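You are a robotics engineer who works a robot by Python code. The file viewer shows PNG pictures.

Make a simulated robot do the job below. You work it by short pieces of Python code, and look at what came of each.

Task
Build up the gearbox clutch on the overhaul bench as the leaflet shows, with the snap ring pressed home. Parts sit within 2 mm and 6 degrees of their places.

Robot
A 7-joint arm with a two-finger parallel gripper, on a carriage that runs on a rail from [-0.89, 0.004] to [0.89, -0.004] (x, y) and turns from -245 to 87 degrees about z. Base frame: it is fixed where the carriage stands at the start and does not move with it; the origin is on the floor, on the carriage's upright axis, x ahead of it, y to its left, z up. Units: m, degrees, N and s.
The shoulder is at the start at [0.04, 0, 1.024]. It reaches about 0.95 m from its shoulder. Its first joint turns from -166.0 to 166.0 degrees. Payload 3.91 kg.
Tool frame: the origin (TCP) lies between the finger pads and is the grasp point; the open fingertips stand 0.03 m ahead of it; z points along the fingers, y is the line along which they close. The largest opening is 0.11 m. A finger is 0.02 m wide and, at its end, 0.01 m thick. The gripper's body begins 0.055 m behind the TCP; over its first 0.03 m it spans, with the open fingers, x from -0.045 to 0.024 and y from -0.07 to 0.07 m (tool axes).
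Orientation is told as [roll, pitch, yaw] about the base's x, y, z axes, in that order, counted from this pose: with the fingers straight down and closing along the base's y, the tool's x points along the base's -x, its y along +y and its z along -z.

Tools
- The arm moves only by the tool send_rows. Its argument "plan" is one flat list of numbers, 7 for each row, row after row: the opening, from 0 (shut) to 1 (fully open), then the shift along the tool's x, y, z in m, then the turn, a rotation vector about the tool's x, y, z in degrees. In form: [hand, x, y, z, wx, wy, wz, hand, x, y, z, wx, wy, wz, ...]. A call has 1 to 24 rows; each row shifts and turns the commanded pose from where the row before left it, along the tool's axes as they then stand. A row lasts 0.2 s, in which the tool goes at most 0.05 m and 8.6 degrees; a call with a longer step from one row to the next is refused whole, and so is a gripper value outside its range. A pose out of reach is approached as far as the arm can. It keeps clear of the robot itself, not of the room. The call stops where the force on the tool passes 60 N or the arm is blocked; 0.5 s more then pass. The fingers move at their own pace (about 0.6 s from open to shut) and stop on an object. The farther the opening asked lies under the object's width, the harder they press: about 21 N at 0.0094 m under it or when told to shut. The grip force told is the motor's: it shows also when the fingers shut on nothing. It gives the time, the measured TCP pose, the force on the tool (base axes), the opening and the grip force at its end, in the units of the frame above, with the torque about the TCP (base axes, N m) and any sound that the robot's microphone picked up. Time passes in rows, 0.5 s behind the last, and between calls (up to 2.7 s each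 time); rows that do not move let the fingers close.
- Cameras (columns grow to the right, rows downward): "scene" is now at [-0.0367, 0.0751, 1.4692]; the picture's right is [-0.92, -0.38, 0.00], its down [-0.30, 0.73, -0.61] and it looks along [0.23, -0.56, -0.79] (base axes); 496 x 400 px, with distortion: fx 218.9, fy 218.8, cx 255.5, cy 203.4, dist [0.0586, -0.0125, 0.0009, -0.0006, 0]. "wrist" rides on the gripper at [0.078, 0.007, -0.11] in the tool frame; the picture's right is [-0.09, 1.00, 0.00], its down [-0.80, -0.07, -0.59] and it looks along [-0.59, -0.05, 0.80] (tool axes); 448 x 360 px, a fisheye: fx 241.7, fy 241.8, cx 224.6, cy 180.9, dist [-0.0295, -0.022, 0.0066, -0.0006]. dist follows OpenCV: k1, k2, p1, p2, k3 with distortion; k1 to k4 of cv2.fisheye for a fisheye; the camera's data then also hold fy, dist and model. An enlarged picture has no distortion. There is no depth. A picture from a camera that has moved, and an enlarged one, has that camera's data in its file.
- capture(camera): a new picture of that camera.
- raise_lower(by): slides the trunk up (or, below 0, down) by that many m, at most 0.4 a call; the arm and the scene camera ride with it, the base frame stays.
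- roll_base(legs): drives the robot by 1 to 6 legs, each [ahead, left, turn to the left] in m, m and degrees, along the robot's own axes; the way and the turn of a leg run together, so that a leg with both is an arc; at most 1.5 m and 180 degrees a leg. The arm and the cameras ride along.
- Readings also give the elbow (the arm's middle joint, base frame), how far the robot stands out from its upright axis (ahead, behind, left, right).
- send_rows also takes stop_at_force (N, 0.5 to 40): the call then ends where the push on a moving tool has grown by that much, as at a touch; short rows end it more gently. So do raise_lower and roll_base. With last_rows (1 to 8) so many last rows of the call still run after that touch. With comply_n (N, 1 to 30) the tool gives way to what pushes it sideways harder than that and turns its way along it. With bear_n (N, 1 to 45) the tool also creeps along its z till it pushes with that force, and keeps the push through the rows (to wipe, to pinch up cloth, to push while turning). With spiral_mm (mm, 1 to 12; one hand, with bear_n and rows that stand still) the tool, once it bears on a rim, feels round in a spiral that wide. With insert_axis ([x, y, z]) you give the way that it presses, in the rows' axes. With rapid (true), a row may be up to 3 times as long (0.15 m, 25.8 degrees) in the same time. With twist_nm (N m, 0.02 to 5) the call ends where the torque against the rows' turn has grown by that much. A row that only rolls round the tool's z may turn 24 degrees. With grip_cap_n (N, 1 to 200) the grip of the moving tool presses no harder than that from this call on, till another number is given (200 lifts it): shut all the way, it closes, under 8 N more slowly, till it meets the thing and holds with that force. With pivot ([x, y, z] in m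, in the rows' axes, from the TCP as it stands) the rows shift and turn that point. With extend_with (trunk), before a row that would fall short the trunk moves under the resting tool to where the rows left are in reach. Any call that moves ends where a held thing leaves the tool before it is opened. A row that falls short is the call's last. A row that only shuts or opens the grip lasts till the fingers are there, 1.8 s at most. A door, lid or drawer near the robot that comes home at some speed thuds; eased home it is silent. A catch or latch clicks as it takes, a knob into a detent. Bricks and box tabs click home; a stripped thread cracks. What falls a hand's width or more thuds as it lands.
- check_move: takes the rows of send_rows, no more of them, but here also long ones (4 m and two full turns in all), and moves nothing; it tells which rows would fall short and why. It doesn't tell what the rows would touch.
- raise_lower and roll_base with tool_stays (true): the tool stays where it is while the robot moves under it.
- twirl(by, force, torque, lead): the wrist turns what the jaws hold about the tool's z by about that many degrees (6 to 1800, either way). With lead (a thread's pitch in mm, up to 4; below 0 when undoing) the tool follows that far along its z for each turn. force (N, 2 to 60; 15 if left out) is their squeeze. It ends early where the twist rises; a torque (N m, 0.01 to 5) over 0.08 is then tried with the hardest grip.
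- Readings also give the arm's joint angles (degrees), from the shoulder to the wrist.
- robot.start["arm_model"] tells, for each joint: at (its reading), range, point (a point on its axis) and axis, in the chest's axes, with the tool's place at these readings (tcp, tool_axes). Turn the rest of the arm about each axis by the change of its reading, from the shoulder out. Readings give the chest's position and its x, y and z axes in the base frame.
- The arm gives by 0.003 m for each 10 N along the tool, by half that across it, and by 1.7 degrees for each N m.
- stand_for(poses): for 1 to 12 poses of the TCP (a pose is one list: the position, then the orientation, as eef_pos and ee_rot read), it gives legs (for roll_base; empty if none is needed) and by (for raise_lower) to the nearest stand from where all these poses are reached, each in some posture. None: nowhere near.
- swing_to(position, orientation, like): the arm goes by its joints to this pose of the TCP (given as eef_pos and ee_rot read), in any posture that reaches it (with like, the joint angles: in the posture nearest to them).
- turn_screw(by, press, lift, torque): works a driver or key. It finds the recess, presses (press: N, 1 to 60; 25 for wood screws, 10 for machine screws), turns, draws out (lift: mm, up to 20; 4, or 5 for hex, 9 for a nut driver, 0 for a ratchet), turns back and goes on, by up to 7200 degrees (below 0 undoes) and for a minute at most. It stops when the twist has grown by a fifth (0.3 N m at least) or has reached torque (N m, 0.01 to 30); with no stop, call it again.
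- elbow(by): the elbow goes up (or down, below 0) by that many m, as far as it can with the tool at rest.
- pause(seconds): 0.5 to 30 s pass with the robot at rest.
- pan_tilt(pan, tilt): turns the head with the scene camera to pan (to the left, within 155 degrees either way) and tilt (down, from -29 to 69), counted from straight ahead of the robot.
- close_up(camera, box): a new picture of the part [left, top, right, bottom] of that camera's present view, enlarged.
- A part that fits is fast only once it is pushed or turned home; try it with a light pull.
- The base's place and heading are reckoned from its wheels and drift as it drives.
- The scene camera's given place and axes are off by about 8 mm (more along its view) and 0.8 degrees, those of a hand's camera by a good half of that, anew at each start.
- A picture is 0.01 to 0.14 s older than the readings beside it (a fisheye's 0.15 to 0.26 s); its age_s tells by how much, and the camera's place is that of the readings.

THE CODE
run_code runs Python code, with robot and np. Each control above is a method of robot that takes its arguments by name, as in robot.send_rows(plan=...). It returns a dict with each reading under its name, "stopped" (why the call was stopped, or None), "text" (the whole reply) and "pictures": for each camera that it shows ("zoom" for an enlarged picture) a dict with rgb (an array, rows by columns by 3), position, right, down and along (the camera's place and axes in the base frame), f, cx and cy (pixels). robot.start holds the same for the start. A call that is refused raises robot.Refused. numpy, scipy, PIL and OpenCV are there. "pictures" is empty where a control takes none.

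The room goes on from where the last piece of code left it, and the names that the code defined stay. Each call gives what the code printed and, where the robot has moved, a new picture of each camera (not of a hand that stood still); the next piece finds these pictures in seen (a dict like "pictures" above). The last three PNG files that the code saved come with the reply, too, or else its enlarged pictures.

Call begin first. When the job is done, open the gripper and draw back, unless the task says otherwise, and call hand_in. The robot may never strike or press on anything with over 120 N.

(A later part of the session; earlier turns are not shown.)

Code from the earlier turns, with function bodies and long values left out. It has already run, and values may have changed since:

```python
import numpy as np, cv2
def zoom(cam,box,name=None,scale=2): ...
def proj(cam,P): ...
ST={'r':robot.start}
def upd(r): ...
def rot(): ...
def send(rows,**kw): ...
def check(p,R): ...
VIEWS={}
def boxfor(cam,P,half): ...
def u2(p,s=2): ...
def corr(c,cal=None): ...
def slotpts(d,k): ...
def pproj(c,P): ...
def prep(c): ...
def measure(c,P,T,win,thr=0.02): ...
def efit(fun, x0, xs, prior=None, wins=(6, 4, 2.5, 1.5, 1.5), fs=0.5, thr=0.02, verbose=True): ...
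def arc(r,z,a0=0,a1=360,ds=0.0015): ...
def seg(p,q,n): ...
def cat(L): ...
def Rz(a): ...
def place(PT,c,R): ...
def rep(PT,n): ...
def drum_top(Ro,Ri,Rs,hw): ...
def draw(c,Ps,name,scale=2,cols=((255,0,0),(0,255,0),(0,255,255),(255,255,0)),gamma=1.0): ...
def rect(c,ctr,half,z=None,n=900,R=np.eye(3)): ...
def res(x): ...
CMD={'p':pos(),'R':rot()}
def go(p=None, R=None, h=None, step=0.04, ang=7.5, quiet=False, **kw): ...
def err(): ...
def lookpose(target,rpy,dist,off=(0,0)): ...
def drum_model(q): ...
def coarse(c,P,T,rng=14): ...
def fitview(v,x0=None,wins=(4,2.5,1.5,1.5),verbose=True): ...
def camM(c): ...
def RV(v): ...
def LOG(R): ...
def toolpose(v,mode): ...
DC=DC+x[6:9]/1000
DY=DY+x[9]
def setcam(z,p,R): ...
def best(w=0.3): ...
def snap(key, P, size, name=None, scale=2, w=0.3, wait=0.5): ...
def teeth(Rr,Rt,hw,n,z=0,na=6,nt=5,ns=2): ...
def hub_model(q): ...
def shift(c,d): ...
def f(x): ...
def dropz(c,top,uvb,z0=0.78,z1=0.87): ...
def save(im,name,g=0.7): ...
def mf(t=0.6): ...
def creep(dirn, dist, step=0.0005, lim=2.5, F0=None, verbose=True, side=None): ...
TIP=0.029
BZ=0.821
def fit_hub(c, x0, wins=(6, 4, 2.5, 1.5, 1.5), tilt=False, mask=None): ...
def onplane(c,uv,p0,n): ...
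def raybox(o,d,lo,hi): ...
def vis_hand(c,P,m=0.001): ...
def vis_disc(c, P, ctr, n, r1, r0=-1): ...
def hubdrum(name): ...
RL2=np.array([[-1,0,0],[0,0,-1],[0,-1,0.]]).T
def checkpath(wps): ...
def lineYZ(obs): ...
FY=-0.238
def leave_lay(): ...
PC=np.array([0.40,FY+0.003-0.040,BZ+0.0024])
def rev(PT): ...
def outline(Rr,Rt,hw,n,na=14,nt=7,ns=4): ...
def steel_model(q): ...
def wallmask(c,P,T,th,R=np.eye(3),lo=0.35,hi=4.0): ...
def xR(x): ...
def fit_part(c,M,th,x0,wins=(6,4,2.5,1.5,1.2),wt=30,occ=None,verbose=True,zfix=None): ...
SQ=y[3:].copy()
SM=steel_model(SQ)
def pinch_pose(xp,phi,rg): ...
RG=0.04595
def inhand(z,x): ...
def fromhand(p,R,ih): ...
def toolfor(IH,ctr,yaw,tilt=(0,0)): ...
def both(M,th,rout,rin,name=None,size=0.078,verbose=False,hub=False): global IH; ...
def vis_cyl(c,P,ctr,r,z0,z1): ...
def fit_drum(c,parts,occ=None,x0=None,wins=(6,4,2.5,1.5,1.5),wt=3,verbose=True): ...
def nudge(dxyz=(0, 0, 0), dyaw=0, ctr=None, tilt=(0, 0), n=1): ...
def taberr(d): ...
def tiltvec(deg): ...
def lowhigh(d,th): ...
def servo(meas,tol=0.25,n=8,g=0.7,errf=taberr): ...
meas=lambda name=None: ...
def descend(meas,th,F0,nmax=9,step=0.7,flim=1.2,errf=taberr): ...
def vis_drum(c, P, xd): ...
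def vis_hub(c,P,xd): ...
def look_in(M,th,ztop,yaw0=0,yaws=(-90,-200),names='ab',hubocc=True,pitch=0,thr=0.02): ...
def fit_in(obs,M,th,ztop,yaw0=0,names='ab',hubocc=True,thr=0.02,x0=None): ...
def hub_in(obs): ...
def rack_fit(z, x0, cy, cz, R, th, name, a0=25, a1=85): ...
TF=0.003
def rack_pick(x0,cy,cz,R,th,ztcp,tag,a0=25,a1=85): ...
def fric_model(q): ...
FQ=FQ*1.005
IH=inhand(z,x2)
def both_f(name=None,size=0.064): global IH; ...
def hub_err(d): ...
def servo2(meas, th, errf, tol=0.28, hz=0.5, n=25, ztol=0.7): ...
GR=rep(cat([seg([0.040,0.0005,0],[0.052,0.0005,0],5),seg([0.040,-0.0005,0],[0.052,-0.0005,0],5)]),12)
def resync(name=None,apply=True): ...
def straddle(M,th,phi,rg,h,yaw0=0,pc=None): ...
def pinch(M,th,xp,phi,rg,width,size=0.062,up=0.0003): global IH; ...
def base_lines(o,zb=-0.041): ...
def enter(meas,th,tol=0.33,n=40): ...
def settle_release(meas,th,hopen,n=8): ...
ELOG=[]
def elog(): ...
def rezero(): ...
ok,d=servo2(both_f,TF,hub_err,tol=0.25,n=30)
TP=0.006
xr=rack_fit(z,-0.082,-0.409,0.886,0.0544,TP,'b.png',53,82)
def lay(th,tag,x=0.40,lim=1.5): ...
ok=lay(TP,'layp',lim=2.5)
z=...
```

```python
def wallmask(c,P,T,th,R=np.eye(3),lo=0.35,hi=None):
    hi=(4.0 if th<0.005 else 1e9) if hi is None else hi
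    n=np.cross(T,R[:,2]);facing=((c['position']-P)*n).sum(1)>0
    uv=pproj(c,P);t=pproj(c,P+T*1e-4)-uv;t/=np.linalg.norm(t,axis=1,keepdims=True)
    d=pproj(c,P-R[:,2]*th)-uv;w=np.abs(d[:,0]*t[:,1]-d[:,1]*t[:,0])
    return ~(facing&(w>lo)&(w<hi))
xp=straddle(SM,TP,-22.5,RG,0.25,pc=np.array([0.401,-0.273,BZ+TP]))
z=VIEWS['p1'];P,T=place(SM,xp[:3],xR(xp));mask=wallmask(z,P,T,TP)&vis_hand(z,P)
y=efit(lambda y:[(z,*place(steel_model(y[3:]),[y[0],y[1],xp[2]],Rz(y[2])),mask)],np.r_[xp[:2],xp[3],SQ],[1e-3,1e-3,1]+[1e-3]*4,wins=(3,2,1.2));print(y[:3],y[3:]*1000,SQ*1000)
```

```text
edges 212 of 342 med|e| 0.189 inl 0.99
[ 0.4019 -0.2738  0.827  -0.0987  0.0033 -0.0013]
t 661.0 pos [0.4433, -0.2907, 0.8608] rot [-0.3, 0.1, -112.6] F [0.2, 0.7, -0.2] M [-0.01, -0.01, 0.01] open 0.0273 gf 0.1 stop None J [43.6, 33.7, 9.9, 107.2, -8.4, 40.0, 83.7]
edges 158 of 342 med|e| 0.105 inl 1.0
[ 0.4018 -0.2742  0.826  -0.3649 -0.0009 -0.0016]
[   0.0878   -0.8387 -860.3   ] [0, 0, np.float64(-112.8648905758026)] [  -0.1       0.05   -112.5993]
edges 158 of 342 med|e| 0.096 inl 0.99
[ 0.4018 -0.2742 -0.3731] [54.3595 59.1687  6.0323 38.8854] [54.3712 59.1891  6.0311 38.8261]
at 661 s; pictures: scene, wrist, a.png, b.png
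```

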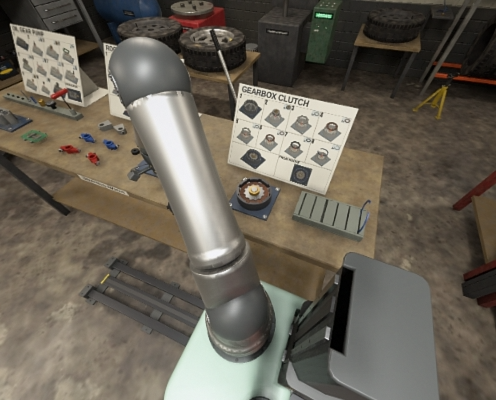

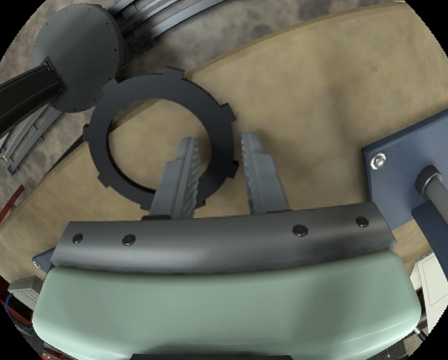

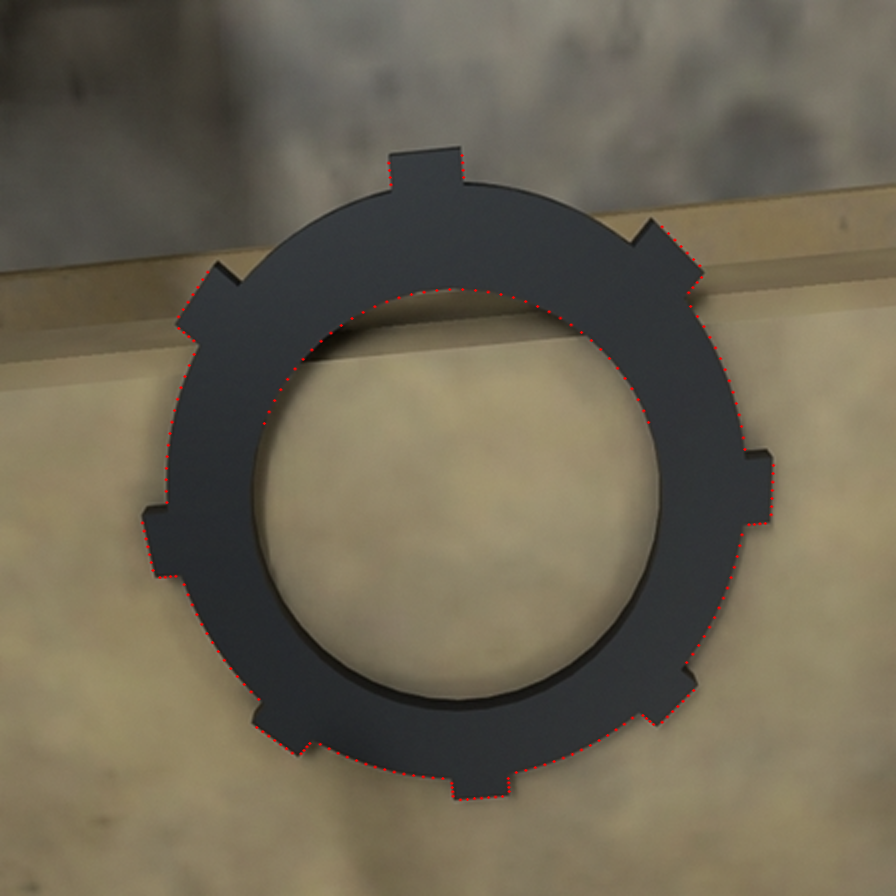

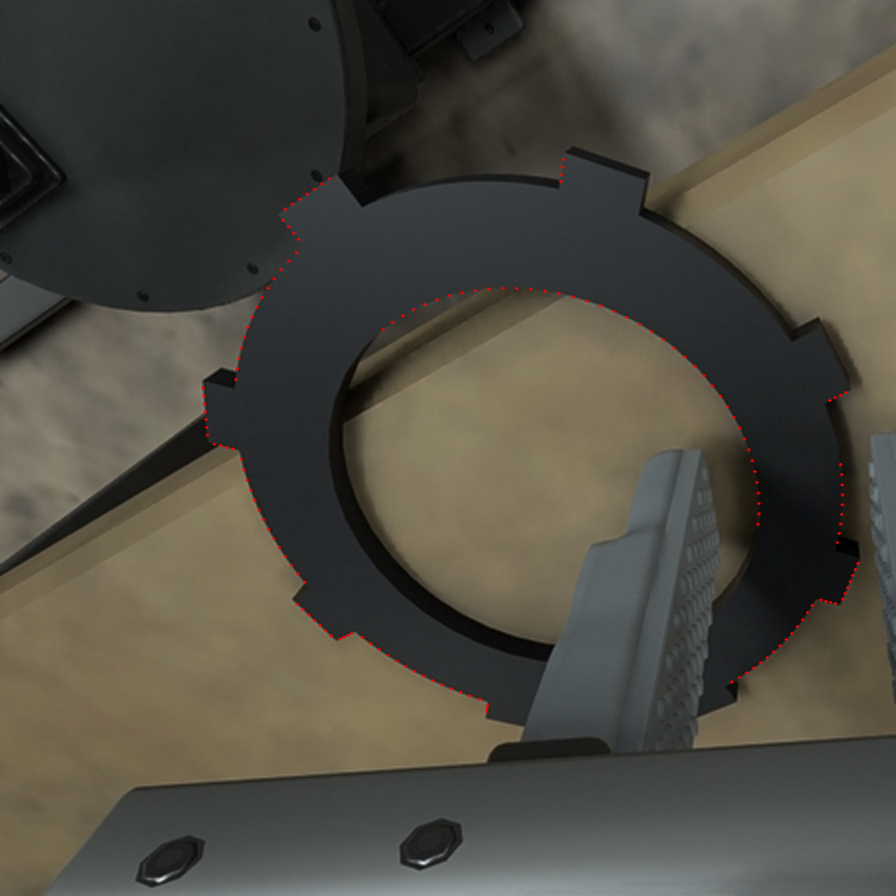

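```python
x2=pinch(SM,TP,xp,-22.5,RG,0.0169,up=0.0016)
if x2 is not None:
    upd(robot.pause(seconds=10))
    z=snap('p3',xp[:3],0.062);x3,P=fit_part(z,SM,TP,x2,wt=0.2);print(x3,inhand(z,x3)[0]*1000,LOG(inhand(z,x3)[1]@IH[1].T));IH=inhand(z,x3)
```

```text
[[ 444.4  -292.11  850.4    -0.3    -0.01   -0.28    0.     -0.02   -0.05]
 [ 444.4  -292.11  850.     -0.15    1.49    1.72    0.02    0.02   -0.03]]
contact 0.8503127272727274
t 671.5 pos [0.444, -0.2912, 0.8523] rot [-0.2, 0.1, -112.9] F [-0.4, 1.2, 0.4] M [-0.07, -0.01, -0.04] open 0.016 gf 21.3 stop None J [43.3, 34.7, 9.5, 107.3, -8.4, 38.9, 84.1]
[-0.35  0.28  0.11]
edges 126 of 342 med|e| 0.068 inl 1.0
on bench, in hand [  0.2394 -46.3126  25.4958] [-0.4296 -0.1165 -0.0095]
t 673.9 pos [0.4426, -0.2919, 0.8589] rot [0.1, 0.1, -112.9] F [0.3, 0.0, -2.3] M [-0.01, -0.06, 0.01] open 0.016 gf 21.0 stop None J [43.4, 33.8, 9.6, 107.4, -8.1, 39.4, 83.8]
[-0.36  0.17 -2.44]
edges 125 of 342 med|e| 0.059 inl 1.0
[ 0.4013 -0.2738  0.8333 -0.4317 -0.1974 -0.1837]
[  0.2365 -46.3168  25.5225]
edges 127 of 342 med|e| 0.066 inl 0.99
[ 0.4013 -0.2738  0.8333 -0.4622 -0.2169 -0.2579] [  0.26   -46.3257  25.5883] [-0.076   0.011   0.0303]
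at 685 s; pictures: scene, wrist, b.png
```

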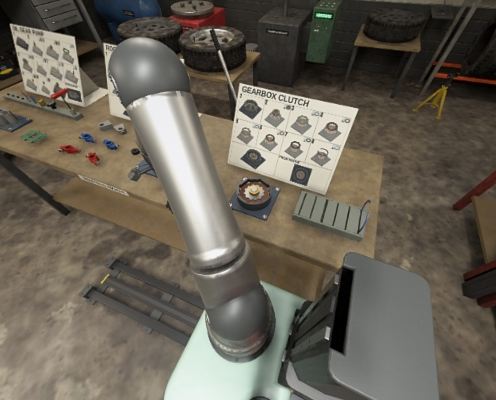

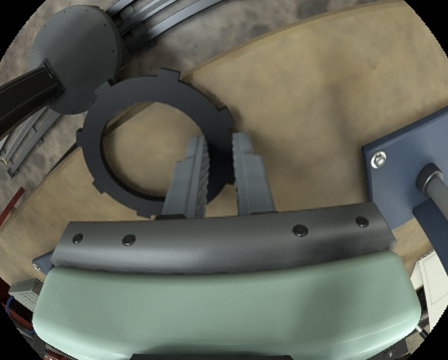

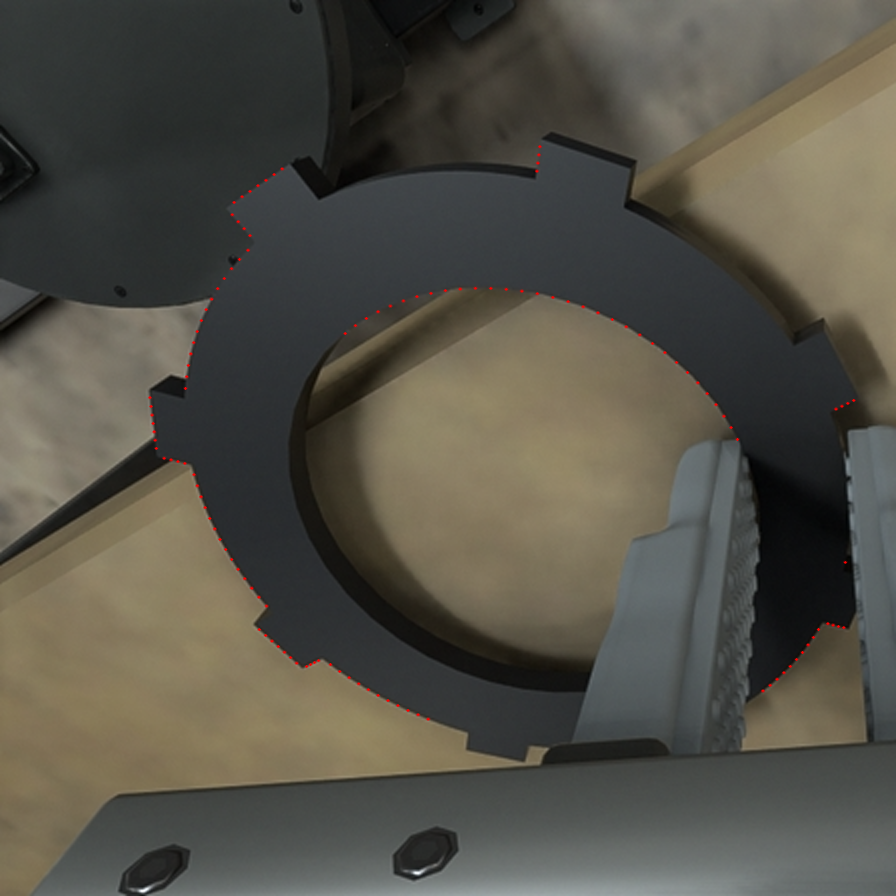

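```python
IH0=IH
def meas_p(name=None):
    d,xp,xd,z=both(SM,TP,0.0605,0.037,name,size=0.066)
    n=xR(xp)[:,2];d[:2]-=n[:2]*TP*1000*0.7
    return d,xp,xd,z
go([CMD['p'][0],CMD['p'][1],0.935],step=0.012,quiet=True)
p,R=toolfor(IH,DC+[0,0,0.04],DY);go(p,R,step=0.02)
p,R=toolfor(IH,DC+[0,0,0.005+TP],DY);go(p,R,step=0.005)
nudge(tilt=tiltvec(1.2),n=2)
d,xp_,xd,z=meas_p('a.png');print(lowhigh(d,TP),LOG(IH[1]@IH0[1].T))
```

```text
t 690.5 pos [0.2103, -0.4072, 0.9332] rot [-0.2, 0.2, -113.0] F [0.2, -0.3, -1.5] M [-0.02, -0.14, 0.02] open 0.016 gf 20.8 stop None J [72.2, 19.8, 5.8, 115.9, -2.9, 44.8, 48.4]
t 691.9 pos [0.2113, -0.4058, 0.9046] rot [-0.2, 0.2, -113.0] F [0.1, -1.2, -3.2] M [-0.03, -0.11, -0.01] open 0.016 gf 21.2 stop None J [71.6, 22.7, 5.3, 117.1, -3.3, 40.7, 48.8]
rel [-0.38  2.59 10.65 -0.31 -0.35 -1.25] inhand [  0.31 -46.31  25.67] drum [ 0.38 -2.    0.45] [-0.14 -0.09  0.01]
(np.float64(3.4207072441838324), np.float64(5.879388153963868)) [-0.1728  0.0046  0.028 ]
at 693 s; pictures: scene, wrist, a.png
```

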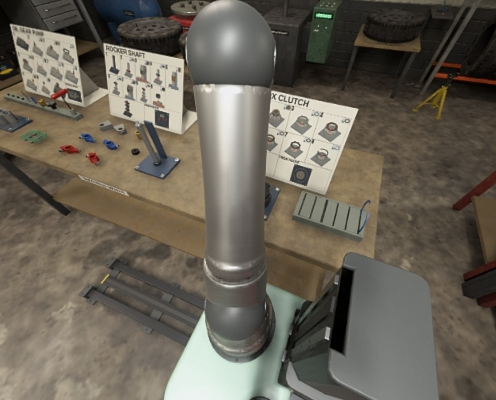

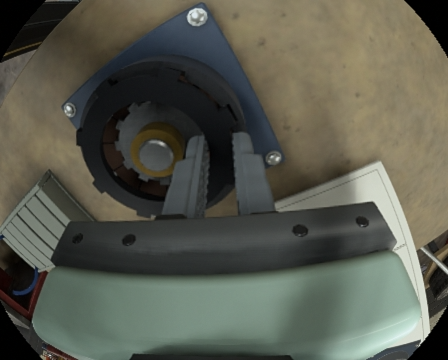

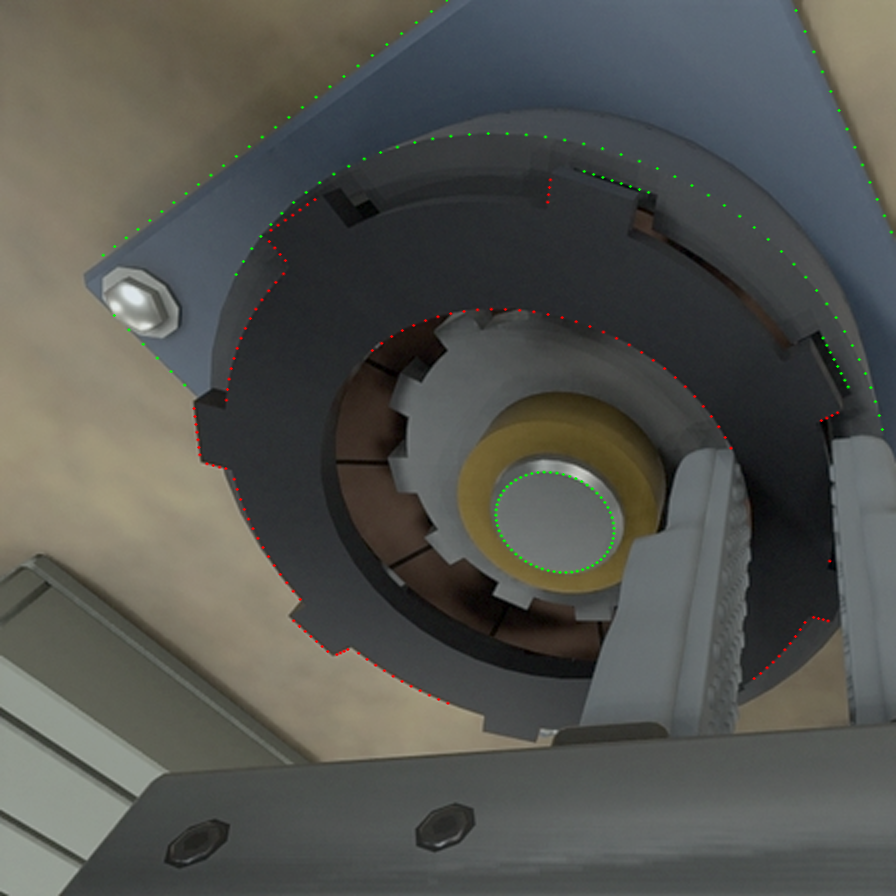

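```python
def enter(meas,th,tol=0.33,n=40,hend=0.8):
    F0=mf(1.5);t0=None;inn=False
    for i in range(n):
        d,xp,xd,z=meas();lo,hi=lowhigh(d,th);tl=np.hypot(d[4],d[5]);t0=t0 or tl;e=taberr(d)
        F=np.array(ST['r']['mean force'])-F0
        print('    lo %.2f hi %.2f err %.2f tilt %.2f'%(lo,hi,e,tl),F.round(1))
        if t0-tl>0.6 or F[2]>2.0: return 'snag',d
        if hi<hend: return 'down',d
        if lo<-0.6: inn=True
        g=0.35 if np.hypot(d[0],d[1])<1 else 0.6
        c=[-d[0]*g,-d[1]*g];cy=-d[3]*0.35 if abs(d[3])>0.1 else 0
        if inn: dz=-min(0.7,hi-hend+0.4)
        elif lo>1.3: dz=-min(0.8,lo-0.9)
        elif e<tol: dz=-0.9;c=[0,0];cy=0
        else: dz=(0.5-lo)*0.4 if lo<0.2 else 0
        nudge([c[0],c[1],dz],cy)
    return 'count',d
st,d=enter(meas_p,TP,hend=-1.2,n=45);print(st);meas_p('a.png');
```

```text
rel [-0.43  0.92 10.17 -0.37 -0.43 -1.24] inhand [  0.3  -46.31  25.69] drum [ 0.42 -0.33  0.9 ] [-0.08 -0.   -0.01]
    lo 2.92 hi 5.42 err 1.26 tilt 1.32 [-0.3 -0.5  0.3]
rel [-0.22  2.46  9.97 -0.47 -0.5  -1.18] inhand [  0.31 -46.33  25.71] drum [ 0.22 -1.58  0.04] [ 0.08 -0.07  0.  ]
    lo 2.76 hi 5.19 err 2.89 tilt 1.28 [-0.   0.   0.1]
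rel [ 0.25  0.73  9.4   0.06 -0.5  -1.16] inhand [  0.31 -46.36  25.7 ] drum [-0.27 -1.73 -0.04] [-0.14 -0.09  0.01]
    lo 2.20 hi 4.60 err 0.77 tilt 1.27 [-0.1 -0.   0.1]
rel [-0.58  0.24  8.64  0.13 -0.56 -1.12] inhand [  0.32 -46.36  25.71] drum [ 0.26 -1.51 -0.06] [-0.22 -0.08 -0.01]
    lo 1.45 hi 3.83 err 0.63 tilt 1.25 [0.2 0.6 0.1]
rel [-0.41  0.13  7.96  0.06 -0.41 -1.17] inhand [  0.31 -46.34  25.72] drum [ 0.02 -1.44  0.28] [-0.19 -0.08  0.01]
    lo 0.78 hi 3.14 err 0.38 tilt 1.24 [0.  0.2 0. ]
rel [-0.34  0.17  8.04  0.06 -0.4  -1.18] inhand [  0.32 -46.31  25.66] drum [ 0.62 -1.56 -0.01] [-0.17 -0.1  -0.02]
    lo 0.86 hi 3.22 err 0.32 tilt 1.24 [0.1 0.3 0.1]
rel [ 0.48 -0.02  6.86  0.08 -0.47 -1.13] inhand [  0.29 -46.36  25.73] drum [-0.3  -1.51  0.35] [-0.21 -0.07 -0.03]
    lo -0.30 hi 2.03 err 0.65 tilt 1.23 [ 0.1 -0.2 -0.1]
rel [ 0.5  -0.03  6.95  0.09 -0.43 -1.16] inhand [  0.29 -46.35  25.72] drum [-0.46 -1.49  0.5 ] [-0.21 -0.06 -0.03]
    lo -0.22 hi 2.12 err 0.68 tilt 1.23 [-0.1  0.4 -0.1]
rel [ 0.85 -1.43  9.11  0.3  -0.54 -1.21] inhand [  0.33 -46.34  25.73] drum [-0.93 -0.04 -1.46] [-0.43  0.01  0.  ]
    lo 1.85 hi 4.36 err 2.01 tilt 1.32 [-0.2  0.2 -0.1]
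rel [-0.71  0.54  6.33  0.1  -0.43 -1.21] inhand [  0.31 -46.29  25.72] drum [-0.3  -1.05  0.46] [-0.27 -0.06  0.01]
    lo -0.89 hi 1.55 err 0.89 tilt 1.29 [-0.3 -0.1  0. ]
rel [-0.4   0.37  5.88  0.12 -0.5  -1.25] inhand [  0.34 -46.28  25.66] drum [-0.39 -1.    0.28] [-0.27 -0.05 -0.01]
    lo -1.40 hi 1.15 err 0.57 tilt 1.34 [-0.4 -0.1  0.1]
rel [-0.42  0.35  5.85  0.03 -0.46 -1.21] inhand [  0.29 -46.3   25.74] drum [-0.33 -1.12 -0.25] [-0.24 -0.06  0.  ]
    lo -1.37 hi 1.08 err 0.49 tilt 1.29 [-0.4 -0.3 -0.4]
rel [-0.07  0.47  4.24 -0.32 -0.6  -1.36] inhand [  0.33 -46.32  25.73] drum [-0.26 -0.83  0.18] [ 0.03 -0.03 -0.02]
    lo -3.17 hi -0.35 err 0.74 tilt 1.49 [ 0.  -0.2  0.3]
rel [-0.04  0.45  4.26 -0.35 -0.59 -1.36] inhand [  0.34 -46.3   25.72] drum [-0.26 -0.89 -0.3 ] [ 0.05 -0.03 -0.02]
    lo -3.14 hi -0.33 err 0.76 tilt 1.48 [-0.2 -0.4  0.1]
rel [ 0.15 -0.06  3.2  -0.05 -0.36 -1.55] inhand [  0.4  -46.29  25.62] drum [-0.35 -1.2   0.09] [-0.09 -0.07  0.02]
    lo -4.30 hi -1.29 err 0.31 tilt 1.59 [-0.1 -0.2  1.9]
down
rel [ 0.14 -0.04  3.2  -0.05 -0.38 -1.56] inhand [  0.4  -46.3   25.62] drum [-0.35 -1.21  0.09] [-0.09 -0.06  0.02]
at 709 s; pictures: scene, wrist, a.png
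```

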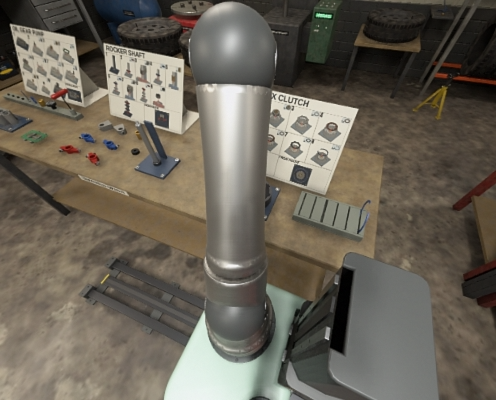

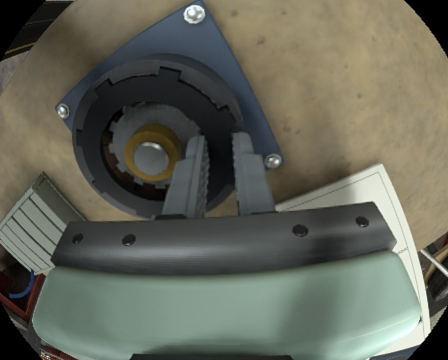

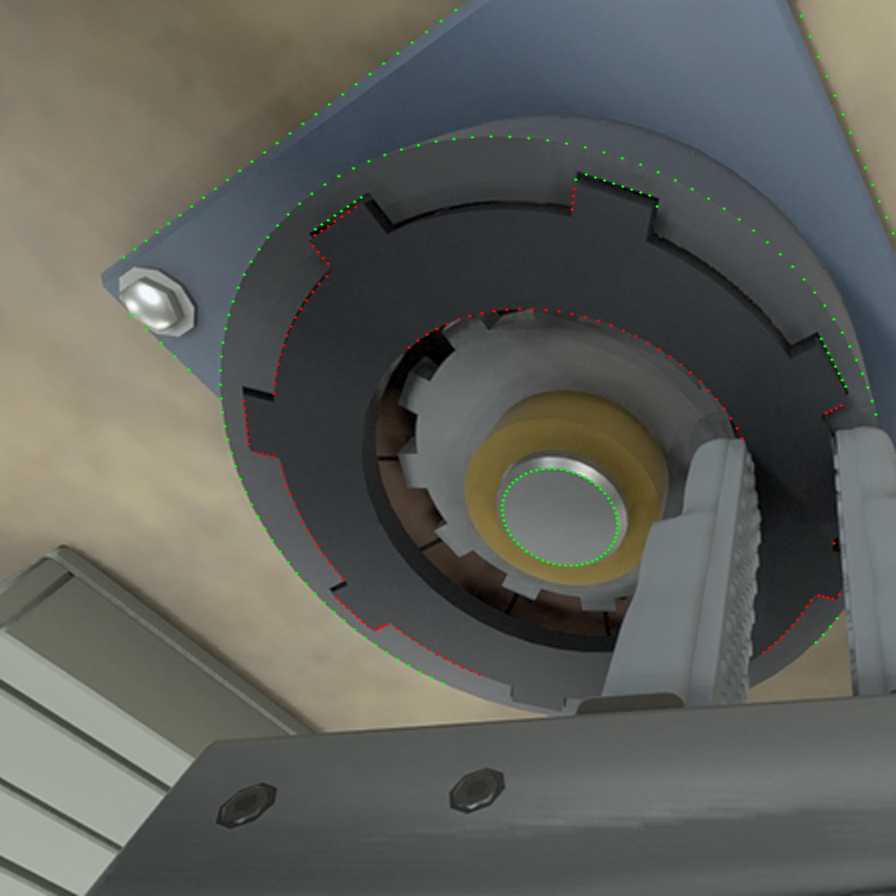

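```python
go(h=0.22)
go(CMD['p']+[0,0,0.035],step=0.01,quiet=True)
obs,x=look_in(SM,TP,-0.0089,hubocc=False)
xh=hub_in(obs);HYAW=xh[3];HOFF=xh[:3]-DC
```

```text
t 709.5 pos [0.2098, -0.4089, 0.8977] rot [1.1, 0.3, -112.7] F [1.0, -0.6, 0.1] M [0.01, 0.01, 0.0] open 0.024 gf 0.1 stop None J [74.4, 23.3, 7.7, 117.8, -3.2, 38.6, 47.8]
edges 364 of 684 med|e| 0.441 inl 0.67
in drum: offset mm [ 0.16  0.38 -7.78] yaw 0.2 tilt [-0.52 -0.72]
edges 579 of 600 med|e| 0.26 inl 0.92
hub: offset mm [-0.17  0.17 -9.87] yaw 0.25 tilt [-0.09  0.22]
at 716 s; pictures: scene, wrist, a.png, b.png
```

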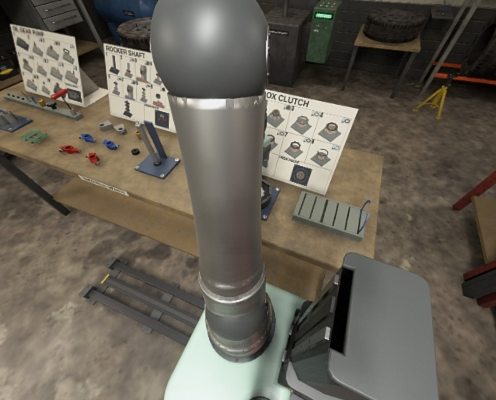

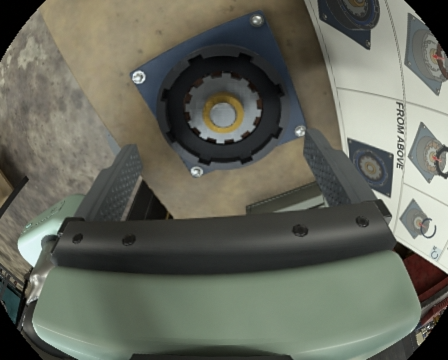

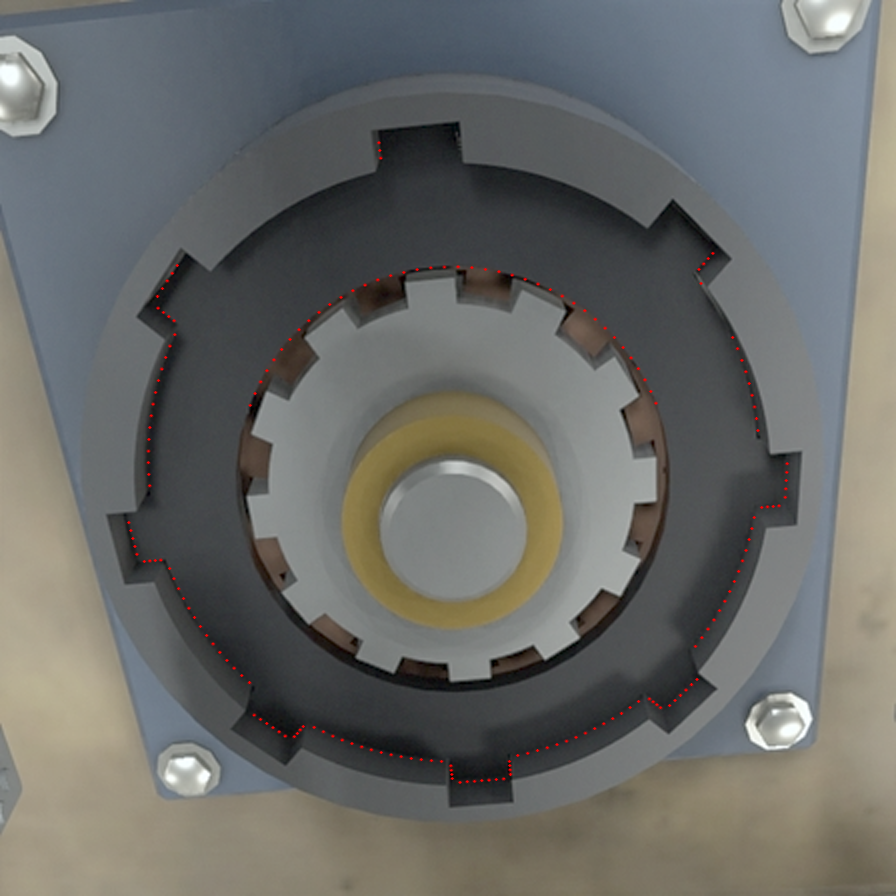

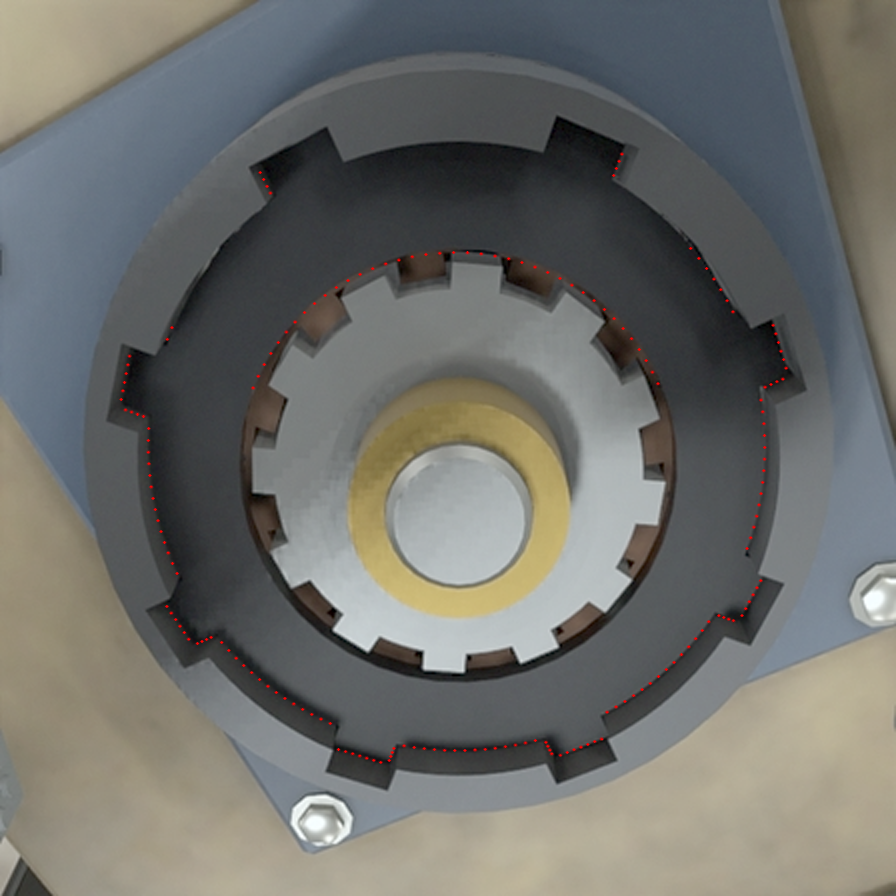

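```python
M=rev(arc(SQ[3],0,0,360,160))
x0=np.r_[DC+[0,0,-0.0089],DY,0,0]
P,T=place(M,x0[:3],xR(x0))
x=efit(lambda x:[(c,*place(M,x[:3],xR(x)),wallmask(c,P,T,TP,hi=3.0)) for c in obs],x0,[1e-3]*3+[1]*3,prior=lambda x:[x[3]-DY],wins=(2,1.5,1.2),thr=0.01)
print((x[:3]-DC)*1000,x[4:])
for c,nm in zip(obs,'ab'):
    im=rect(c,x[:3],0.066);save(im,nm+'.png',0.55)
```

```text
edges 265 of 320 med|e| 0.141 inl 0.94
[ 0.1748  0.1826 -8.9642] [-0.2879  0.6019]
at 716 s; pictures: a.png, b.png
```

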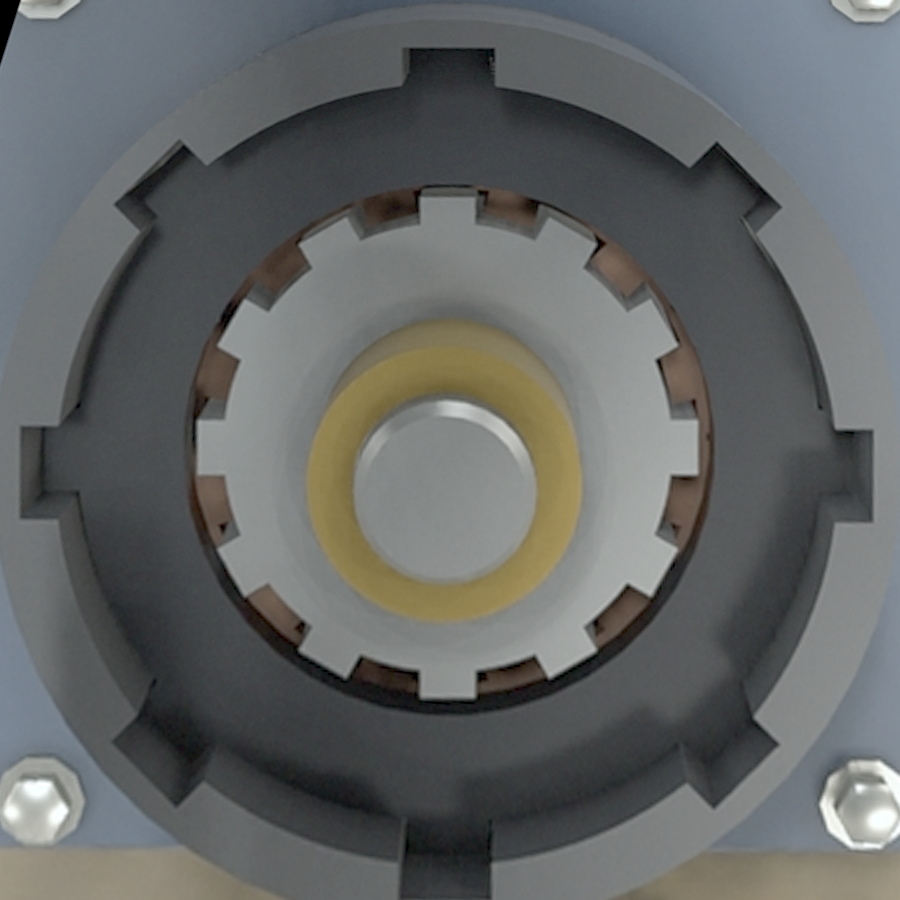

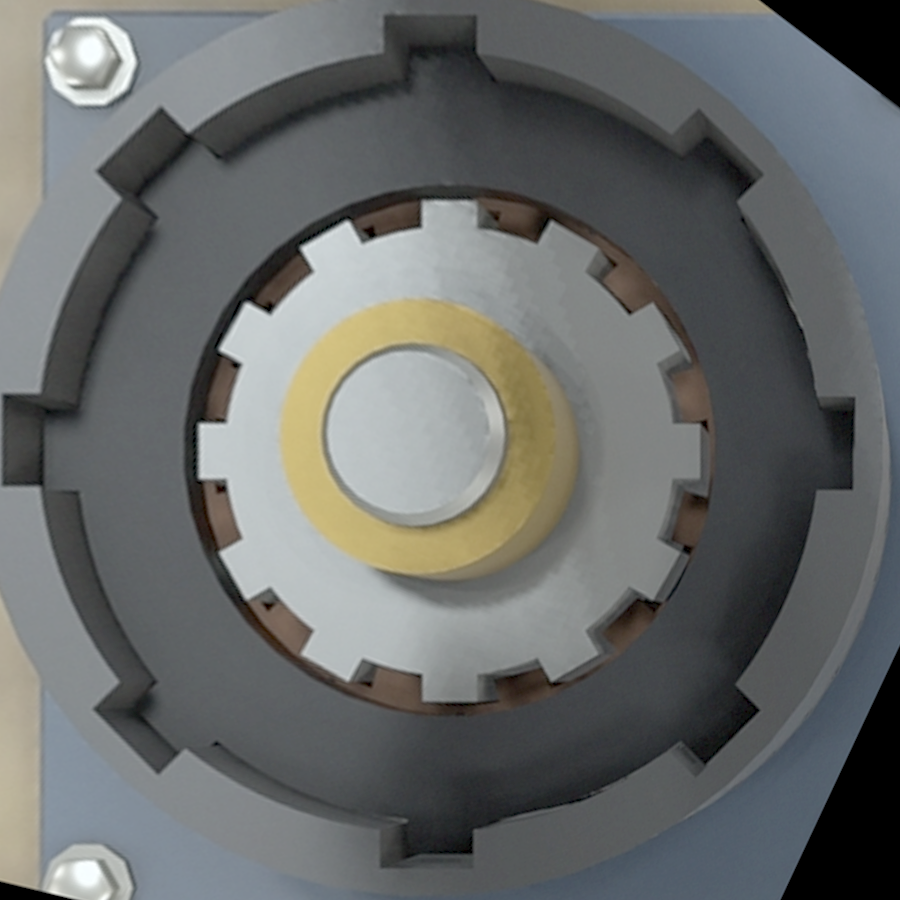

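```python
TR=0.003
go([0.12,-0.38,1.03],[0,0,-120],h=0.19,quiet=True);elog()
go([-0.1955,-0.373,1.0],[0,0,-90.2],quiet=True);elog()
go([-0.1955,-0.373,0.97],step=0.012);elog();print(np.array(ELOG).round(2));ELOG.clear()
z=snap('ra',[-0.1955,-0.38,0.91],0.05)
xr=rack_fit(z,-0.196,-0.409,0.879,0.0545,TR,'b.png',15,62)
```

```text
t 722.7 pos [-0.1961, -0.3704, 0.9697] rot [0.0, 0.1, -90.6] F [-0.2, -0.4, -0.7] M [0.04, 0.0, -0.02] open 0.0216 gf 0.2 stop None J [108.2, 16.6, -16.7, 114.5, 6.1, 49.8, -37.5]
[[-1.7   1.2  -1.1   0.04 -0.14 -0.1 ]
 [-1.6   3.4  -1.    0.    0.   -0.4 ]
 [-0.5   2.7  -0.1   0.1  -0.   -0.4 ]]
edges 79 of 80 med|e| 0.139 inl 0.96
plate x,th,yaw [-0.1961  0.0028 -0.6923] offset from tool mm -0.4228926782429976
at 724 s; pictures: scene, wrist, b.png
```

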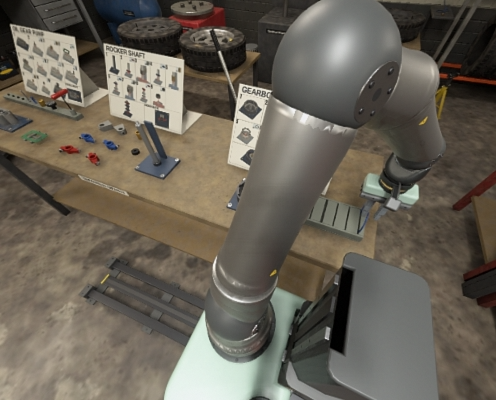

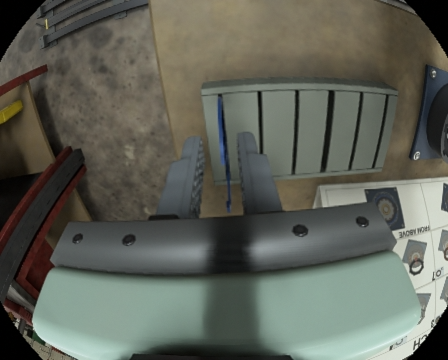

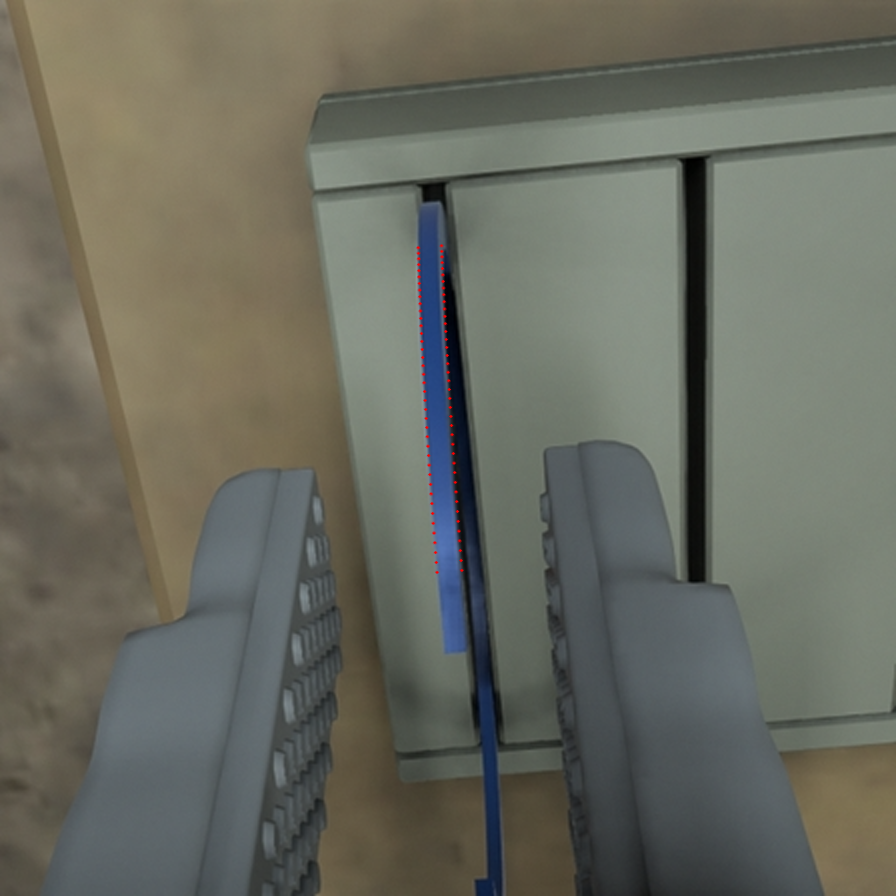

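```python
TR=0.0025
go(CMD['p']+[0,-0.003,0],quiet=True)
ok=rack_pick(xr[0],-0.4115,0.879,0.0545,TR,0.936,'rb',15,60);print(ok,err())
z=snap('rc',CMD['p']+[0,-0.02,-0.06],0.07,'b.png')
```

```text
edges 70 of 80 med|e| 0.126 inl 0.93
plate x,th,yaw [-0.1959  0.0029 -0.264 ] offset from tool mm 0.39689124679032073
[0.03 0.47 0.01]
t 728.3 pos [-0.1969, -0.3729, 0.9343] rot [0.0, 0.1, -90.6] F [-0.3, -0.5, -0.5] M [-0.02, 0.02, -0.04] open 0.0019 gf 20.5 stop None J [108.6, 20.1, -16.3, 116.0, 7.8, 45.0, -38.8]
[ 0.23 -0.21 -0.2 ]
[ 0.3   0.31 -0.34]
[ 0.25 -0.03 -0.29]
t 734.7 pos [-0.1979, -0.3728, 1.0993] rot [0.0, 0.1, -90.6] F [0.8, -0.6, -0.5] M [0.01, -0.02, 0.0] open 0.0019 gf 20.9 stop None J [105.1, 8.7, -19.5, 102.2, 3.0, 69.7, -34.8]
[ 0.11 -0.11 -0.26]
True (array([-1.6271,  3.2   , -1.1   ]), array([ 0.1   , -0.0007, -0.4   ]))
at 736 s; pictures: scene, wrist, a.png, b.png
```

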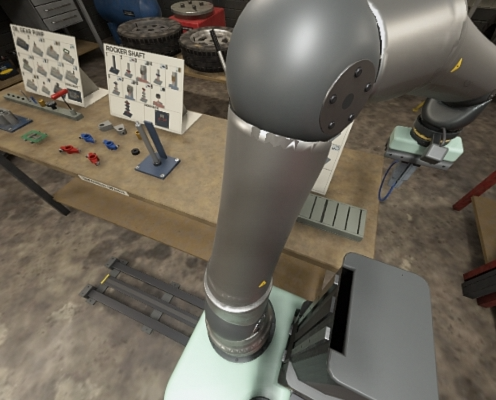

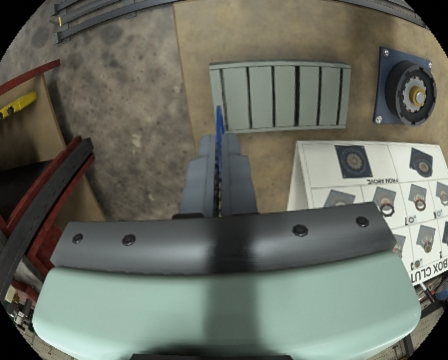

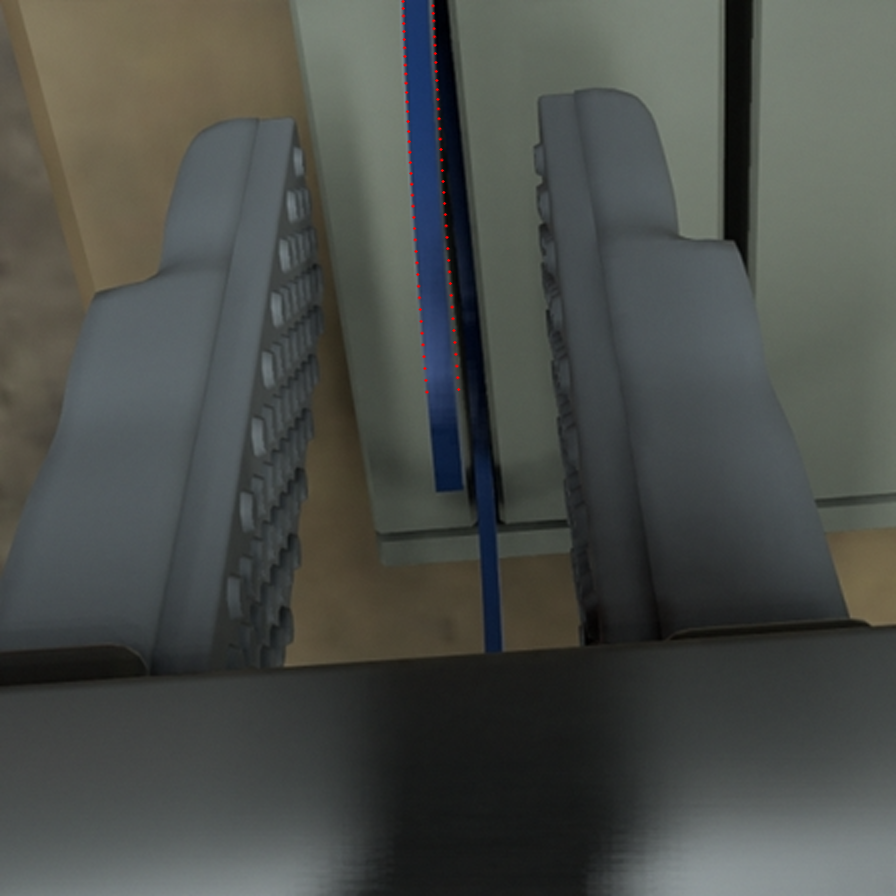

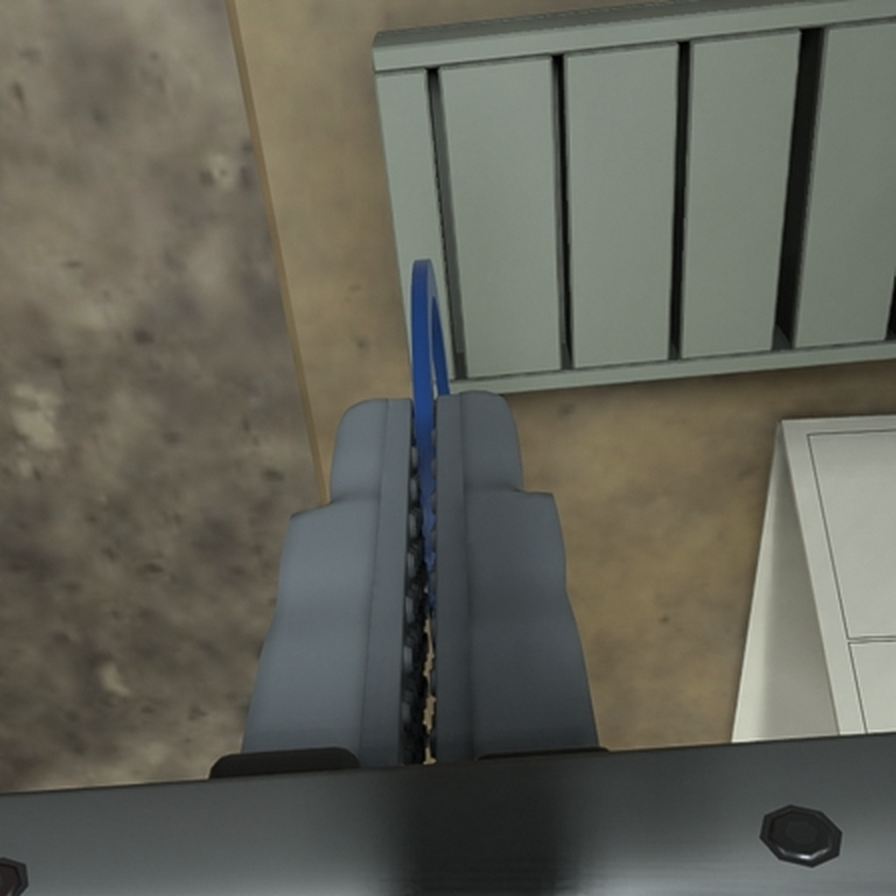

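```python
checkpath([([0.38,-0.30,1.08],[0,0,-90],5),([0.39,-0.21,0.98],RL2,12),([0.39,-0.205,0.822],RL2,4),([0.39,-0.165,0.822],RL2,2)])
ok=lay(TR,'layr',x=0.39);print(ok,err())
sc=robot.capture(camera='scene')['pictures']['scene'];uv=proj(sc,CMD['p']+[0.03,-0.05,0])[0]
zoom('scene',[int(uv[0]-40),int(uv[1]-32),int(uv[0]+40),int(uv[1]+32)],'b.png');
```

```text
every row is in reach
t 748.6 pos [0.3902, -0.2034, 0.828] rot [-90.1, -0.1, -0.5] F [-0.7, -0.7, -0.2] M [0.02, 0.0, -0.01] open 0.0019 gf 21.6 stop None J [7.6, 58.9, 7.8, 126.1, -92.5, 96.9, 94.5]
[-0.16 -0.2  -0.43]
[[ 390.   -205.5   821.75   -0.16    0.26    0.51   -0.02    0.      0.  ]
 [ 390.   -205.5   821.25    0.13    0.3     0.63    0.     -0.01   -0.01]
 [ 390.   -205.5   820.75    0.      0.3     0.27    0.04    0.02    0.01]
 [ 390.   -205.5   820.25    0.25    0.32    3.1    -0.05    0.02   -0.02]]
True (array([ 0.8 ,  0.7 , -0.55]), array([-0.1004, -0.0996, -0.5001]))
at 766 s; pictures: scene, wrist, c.png, b.png
```

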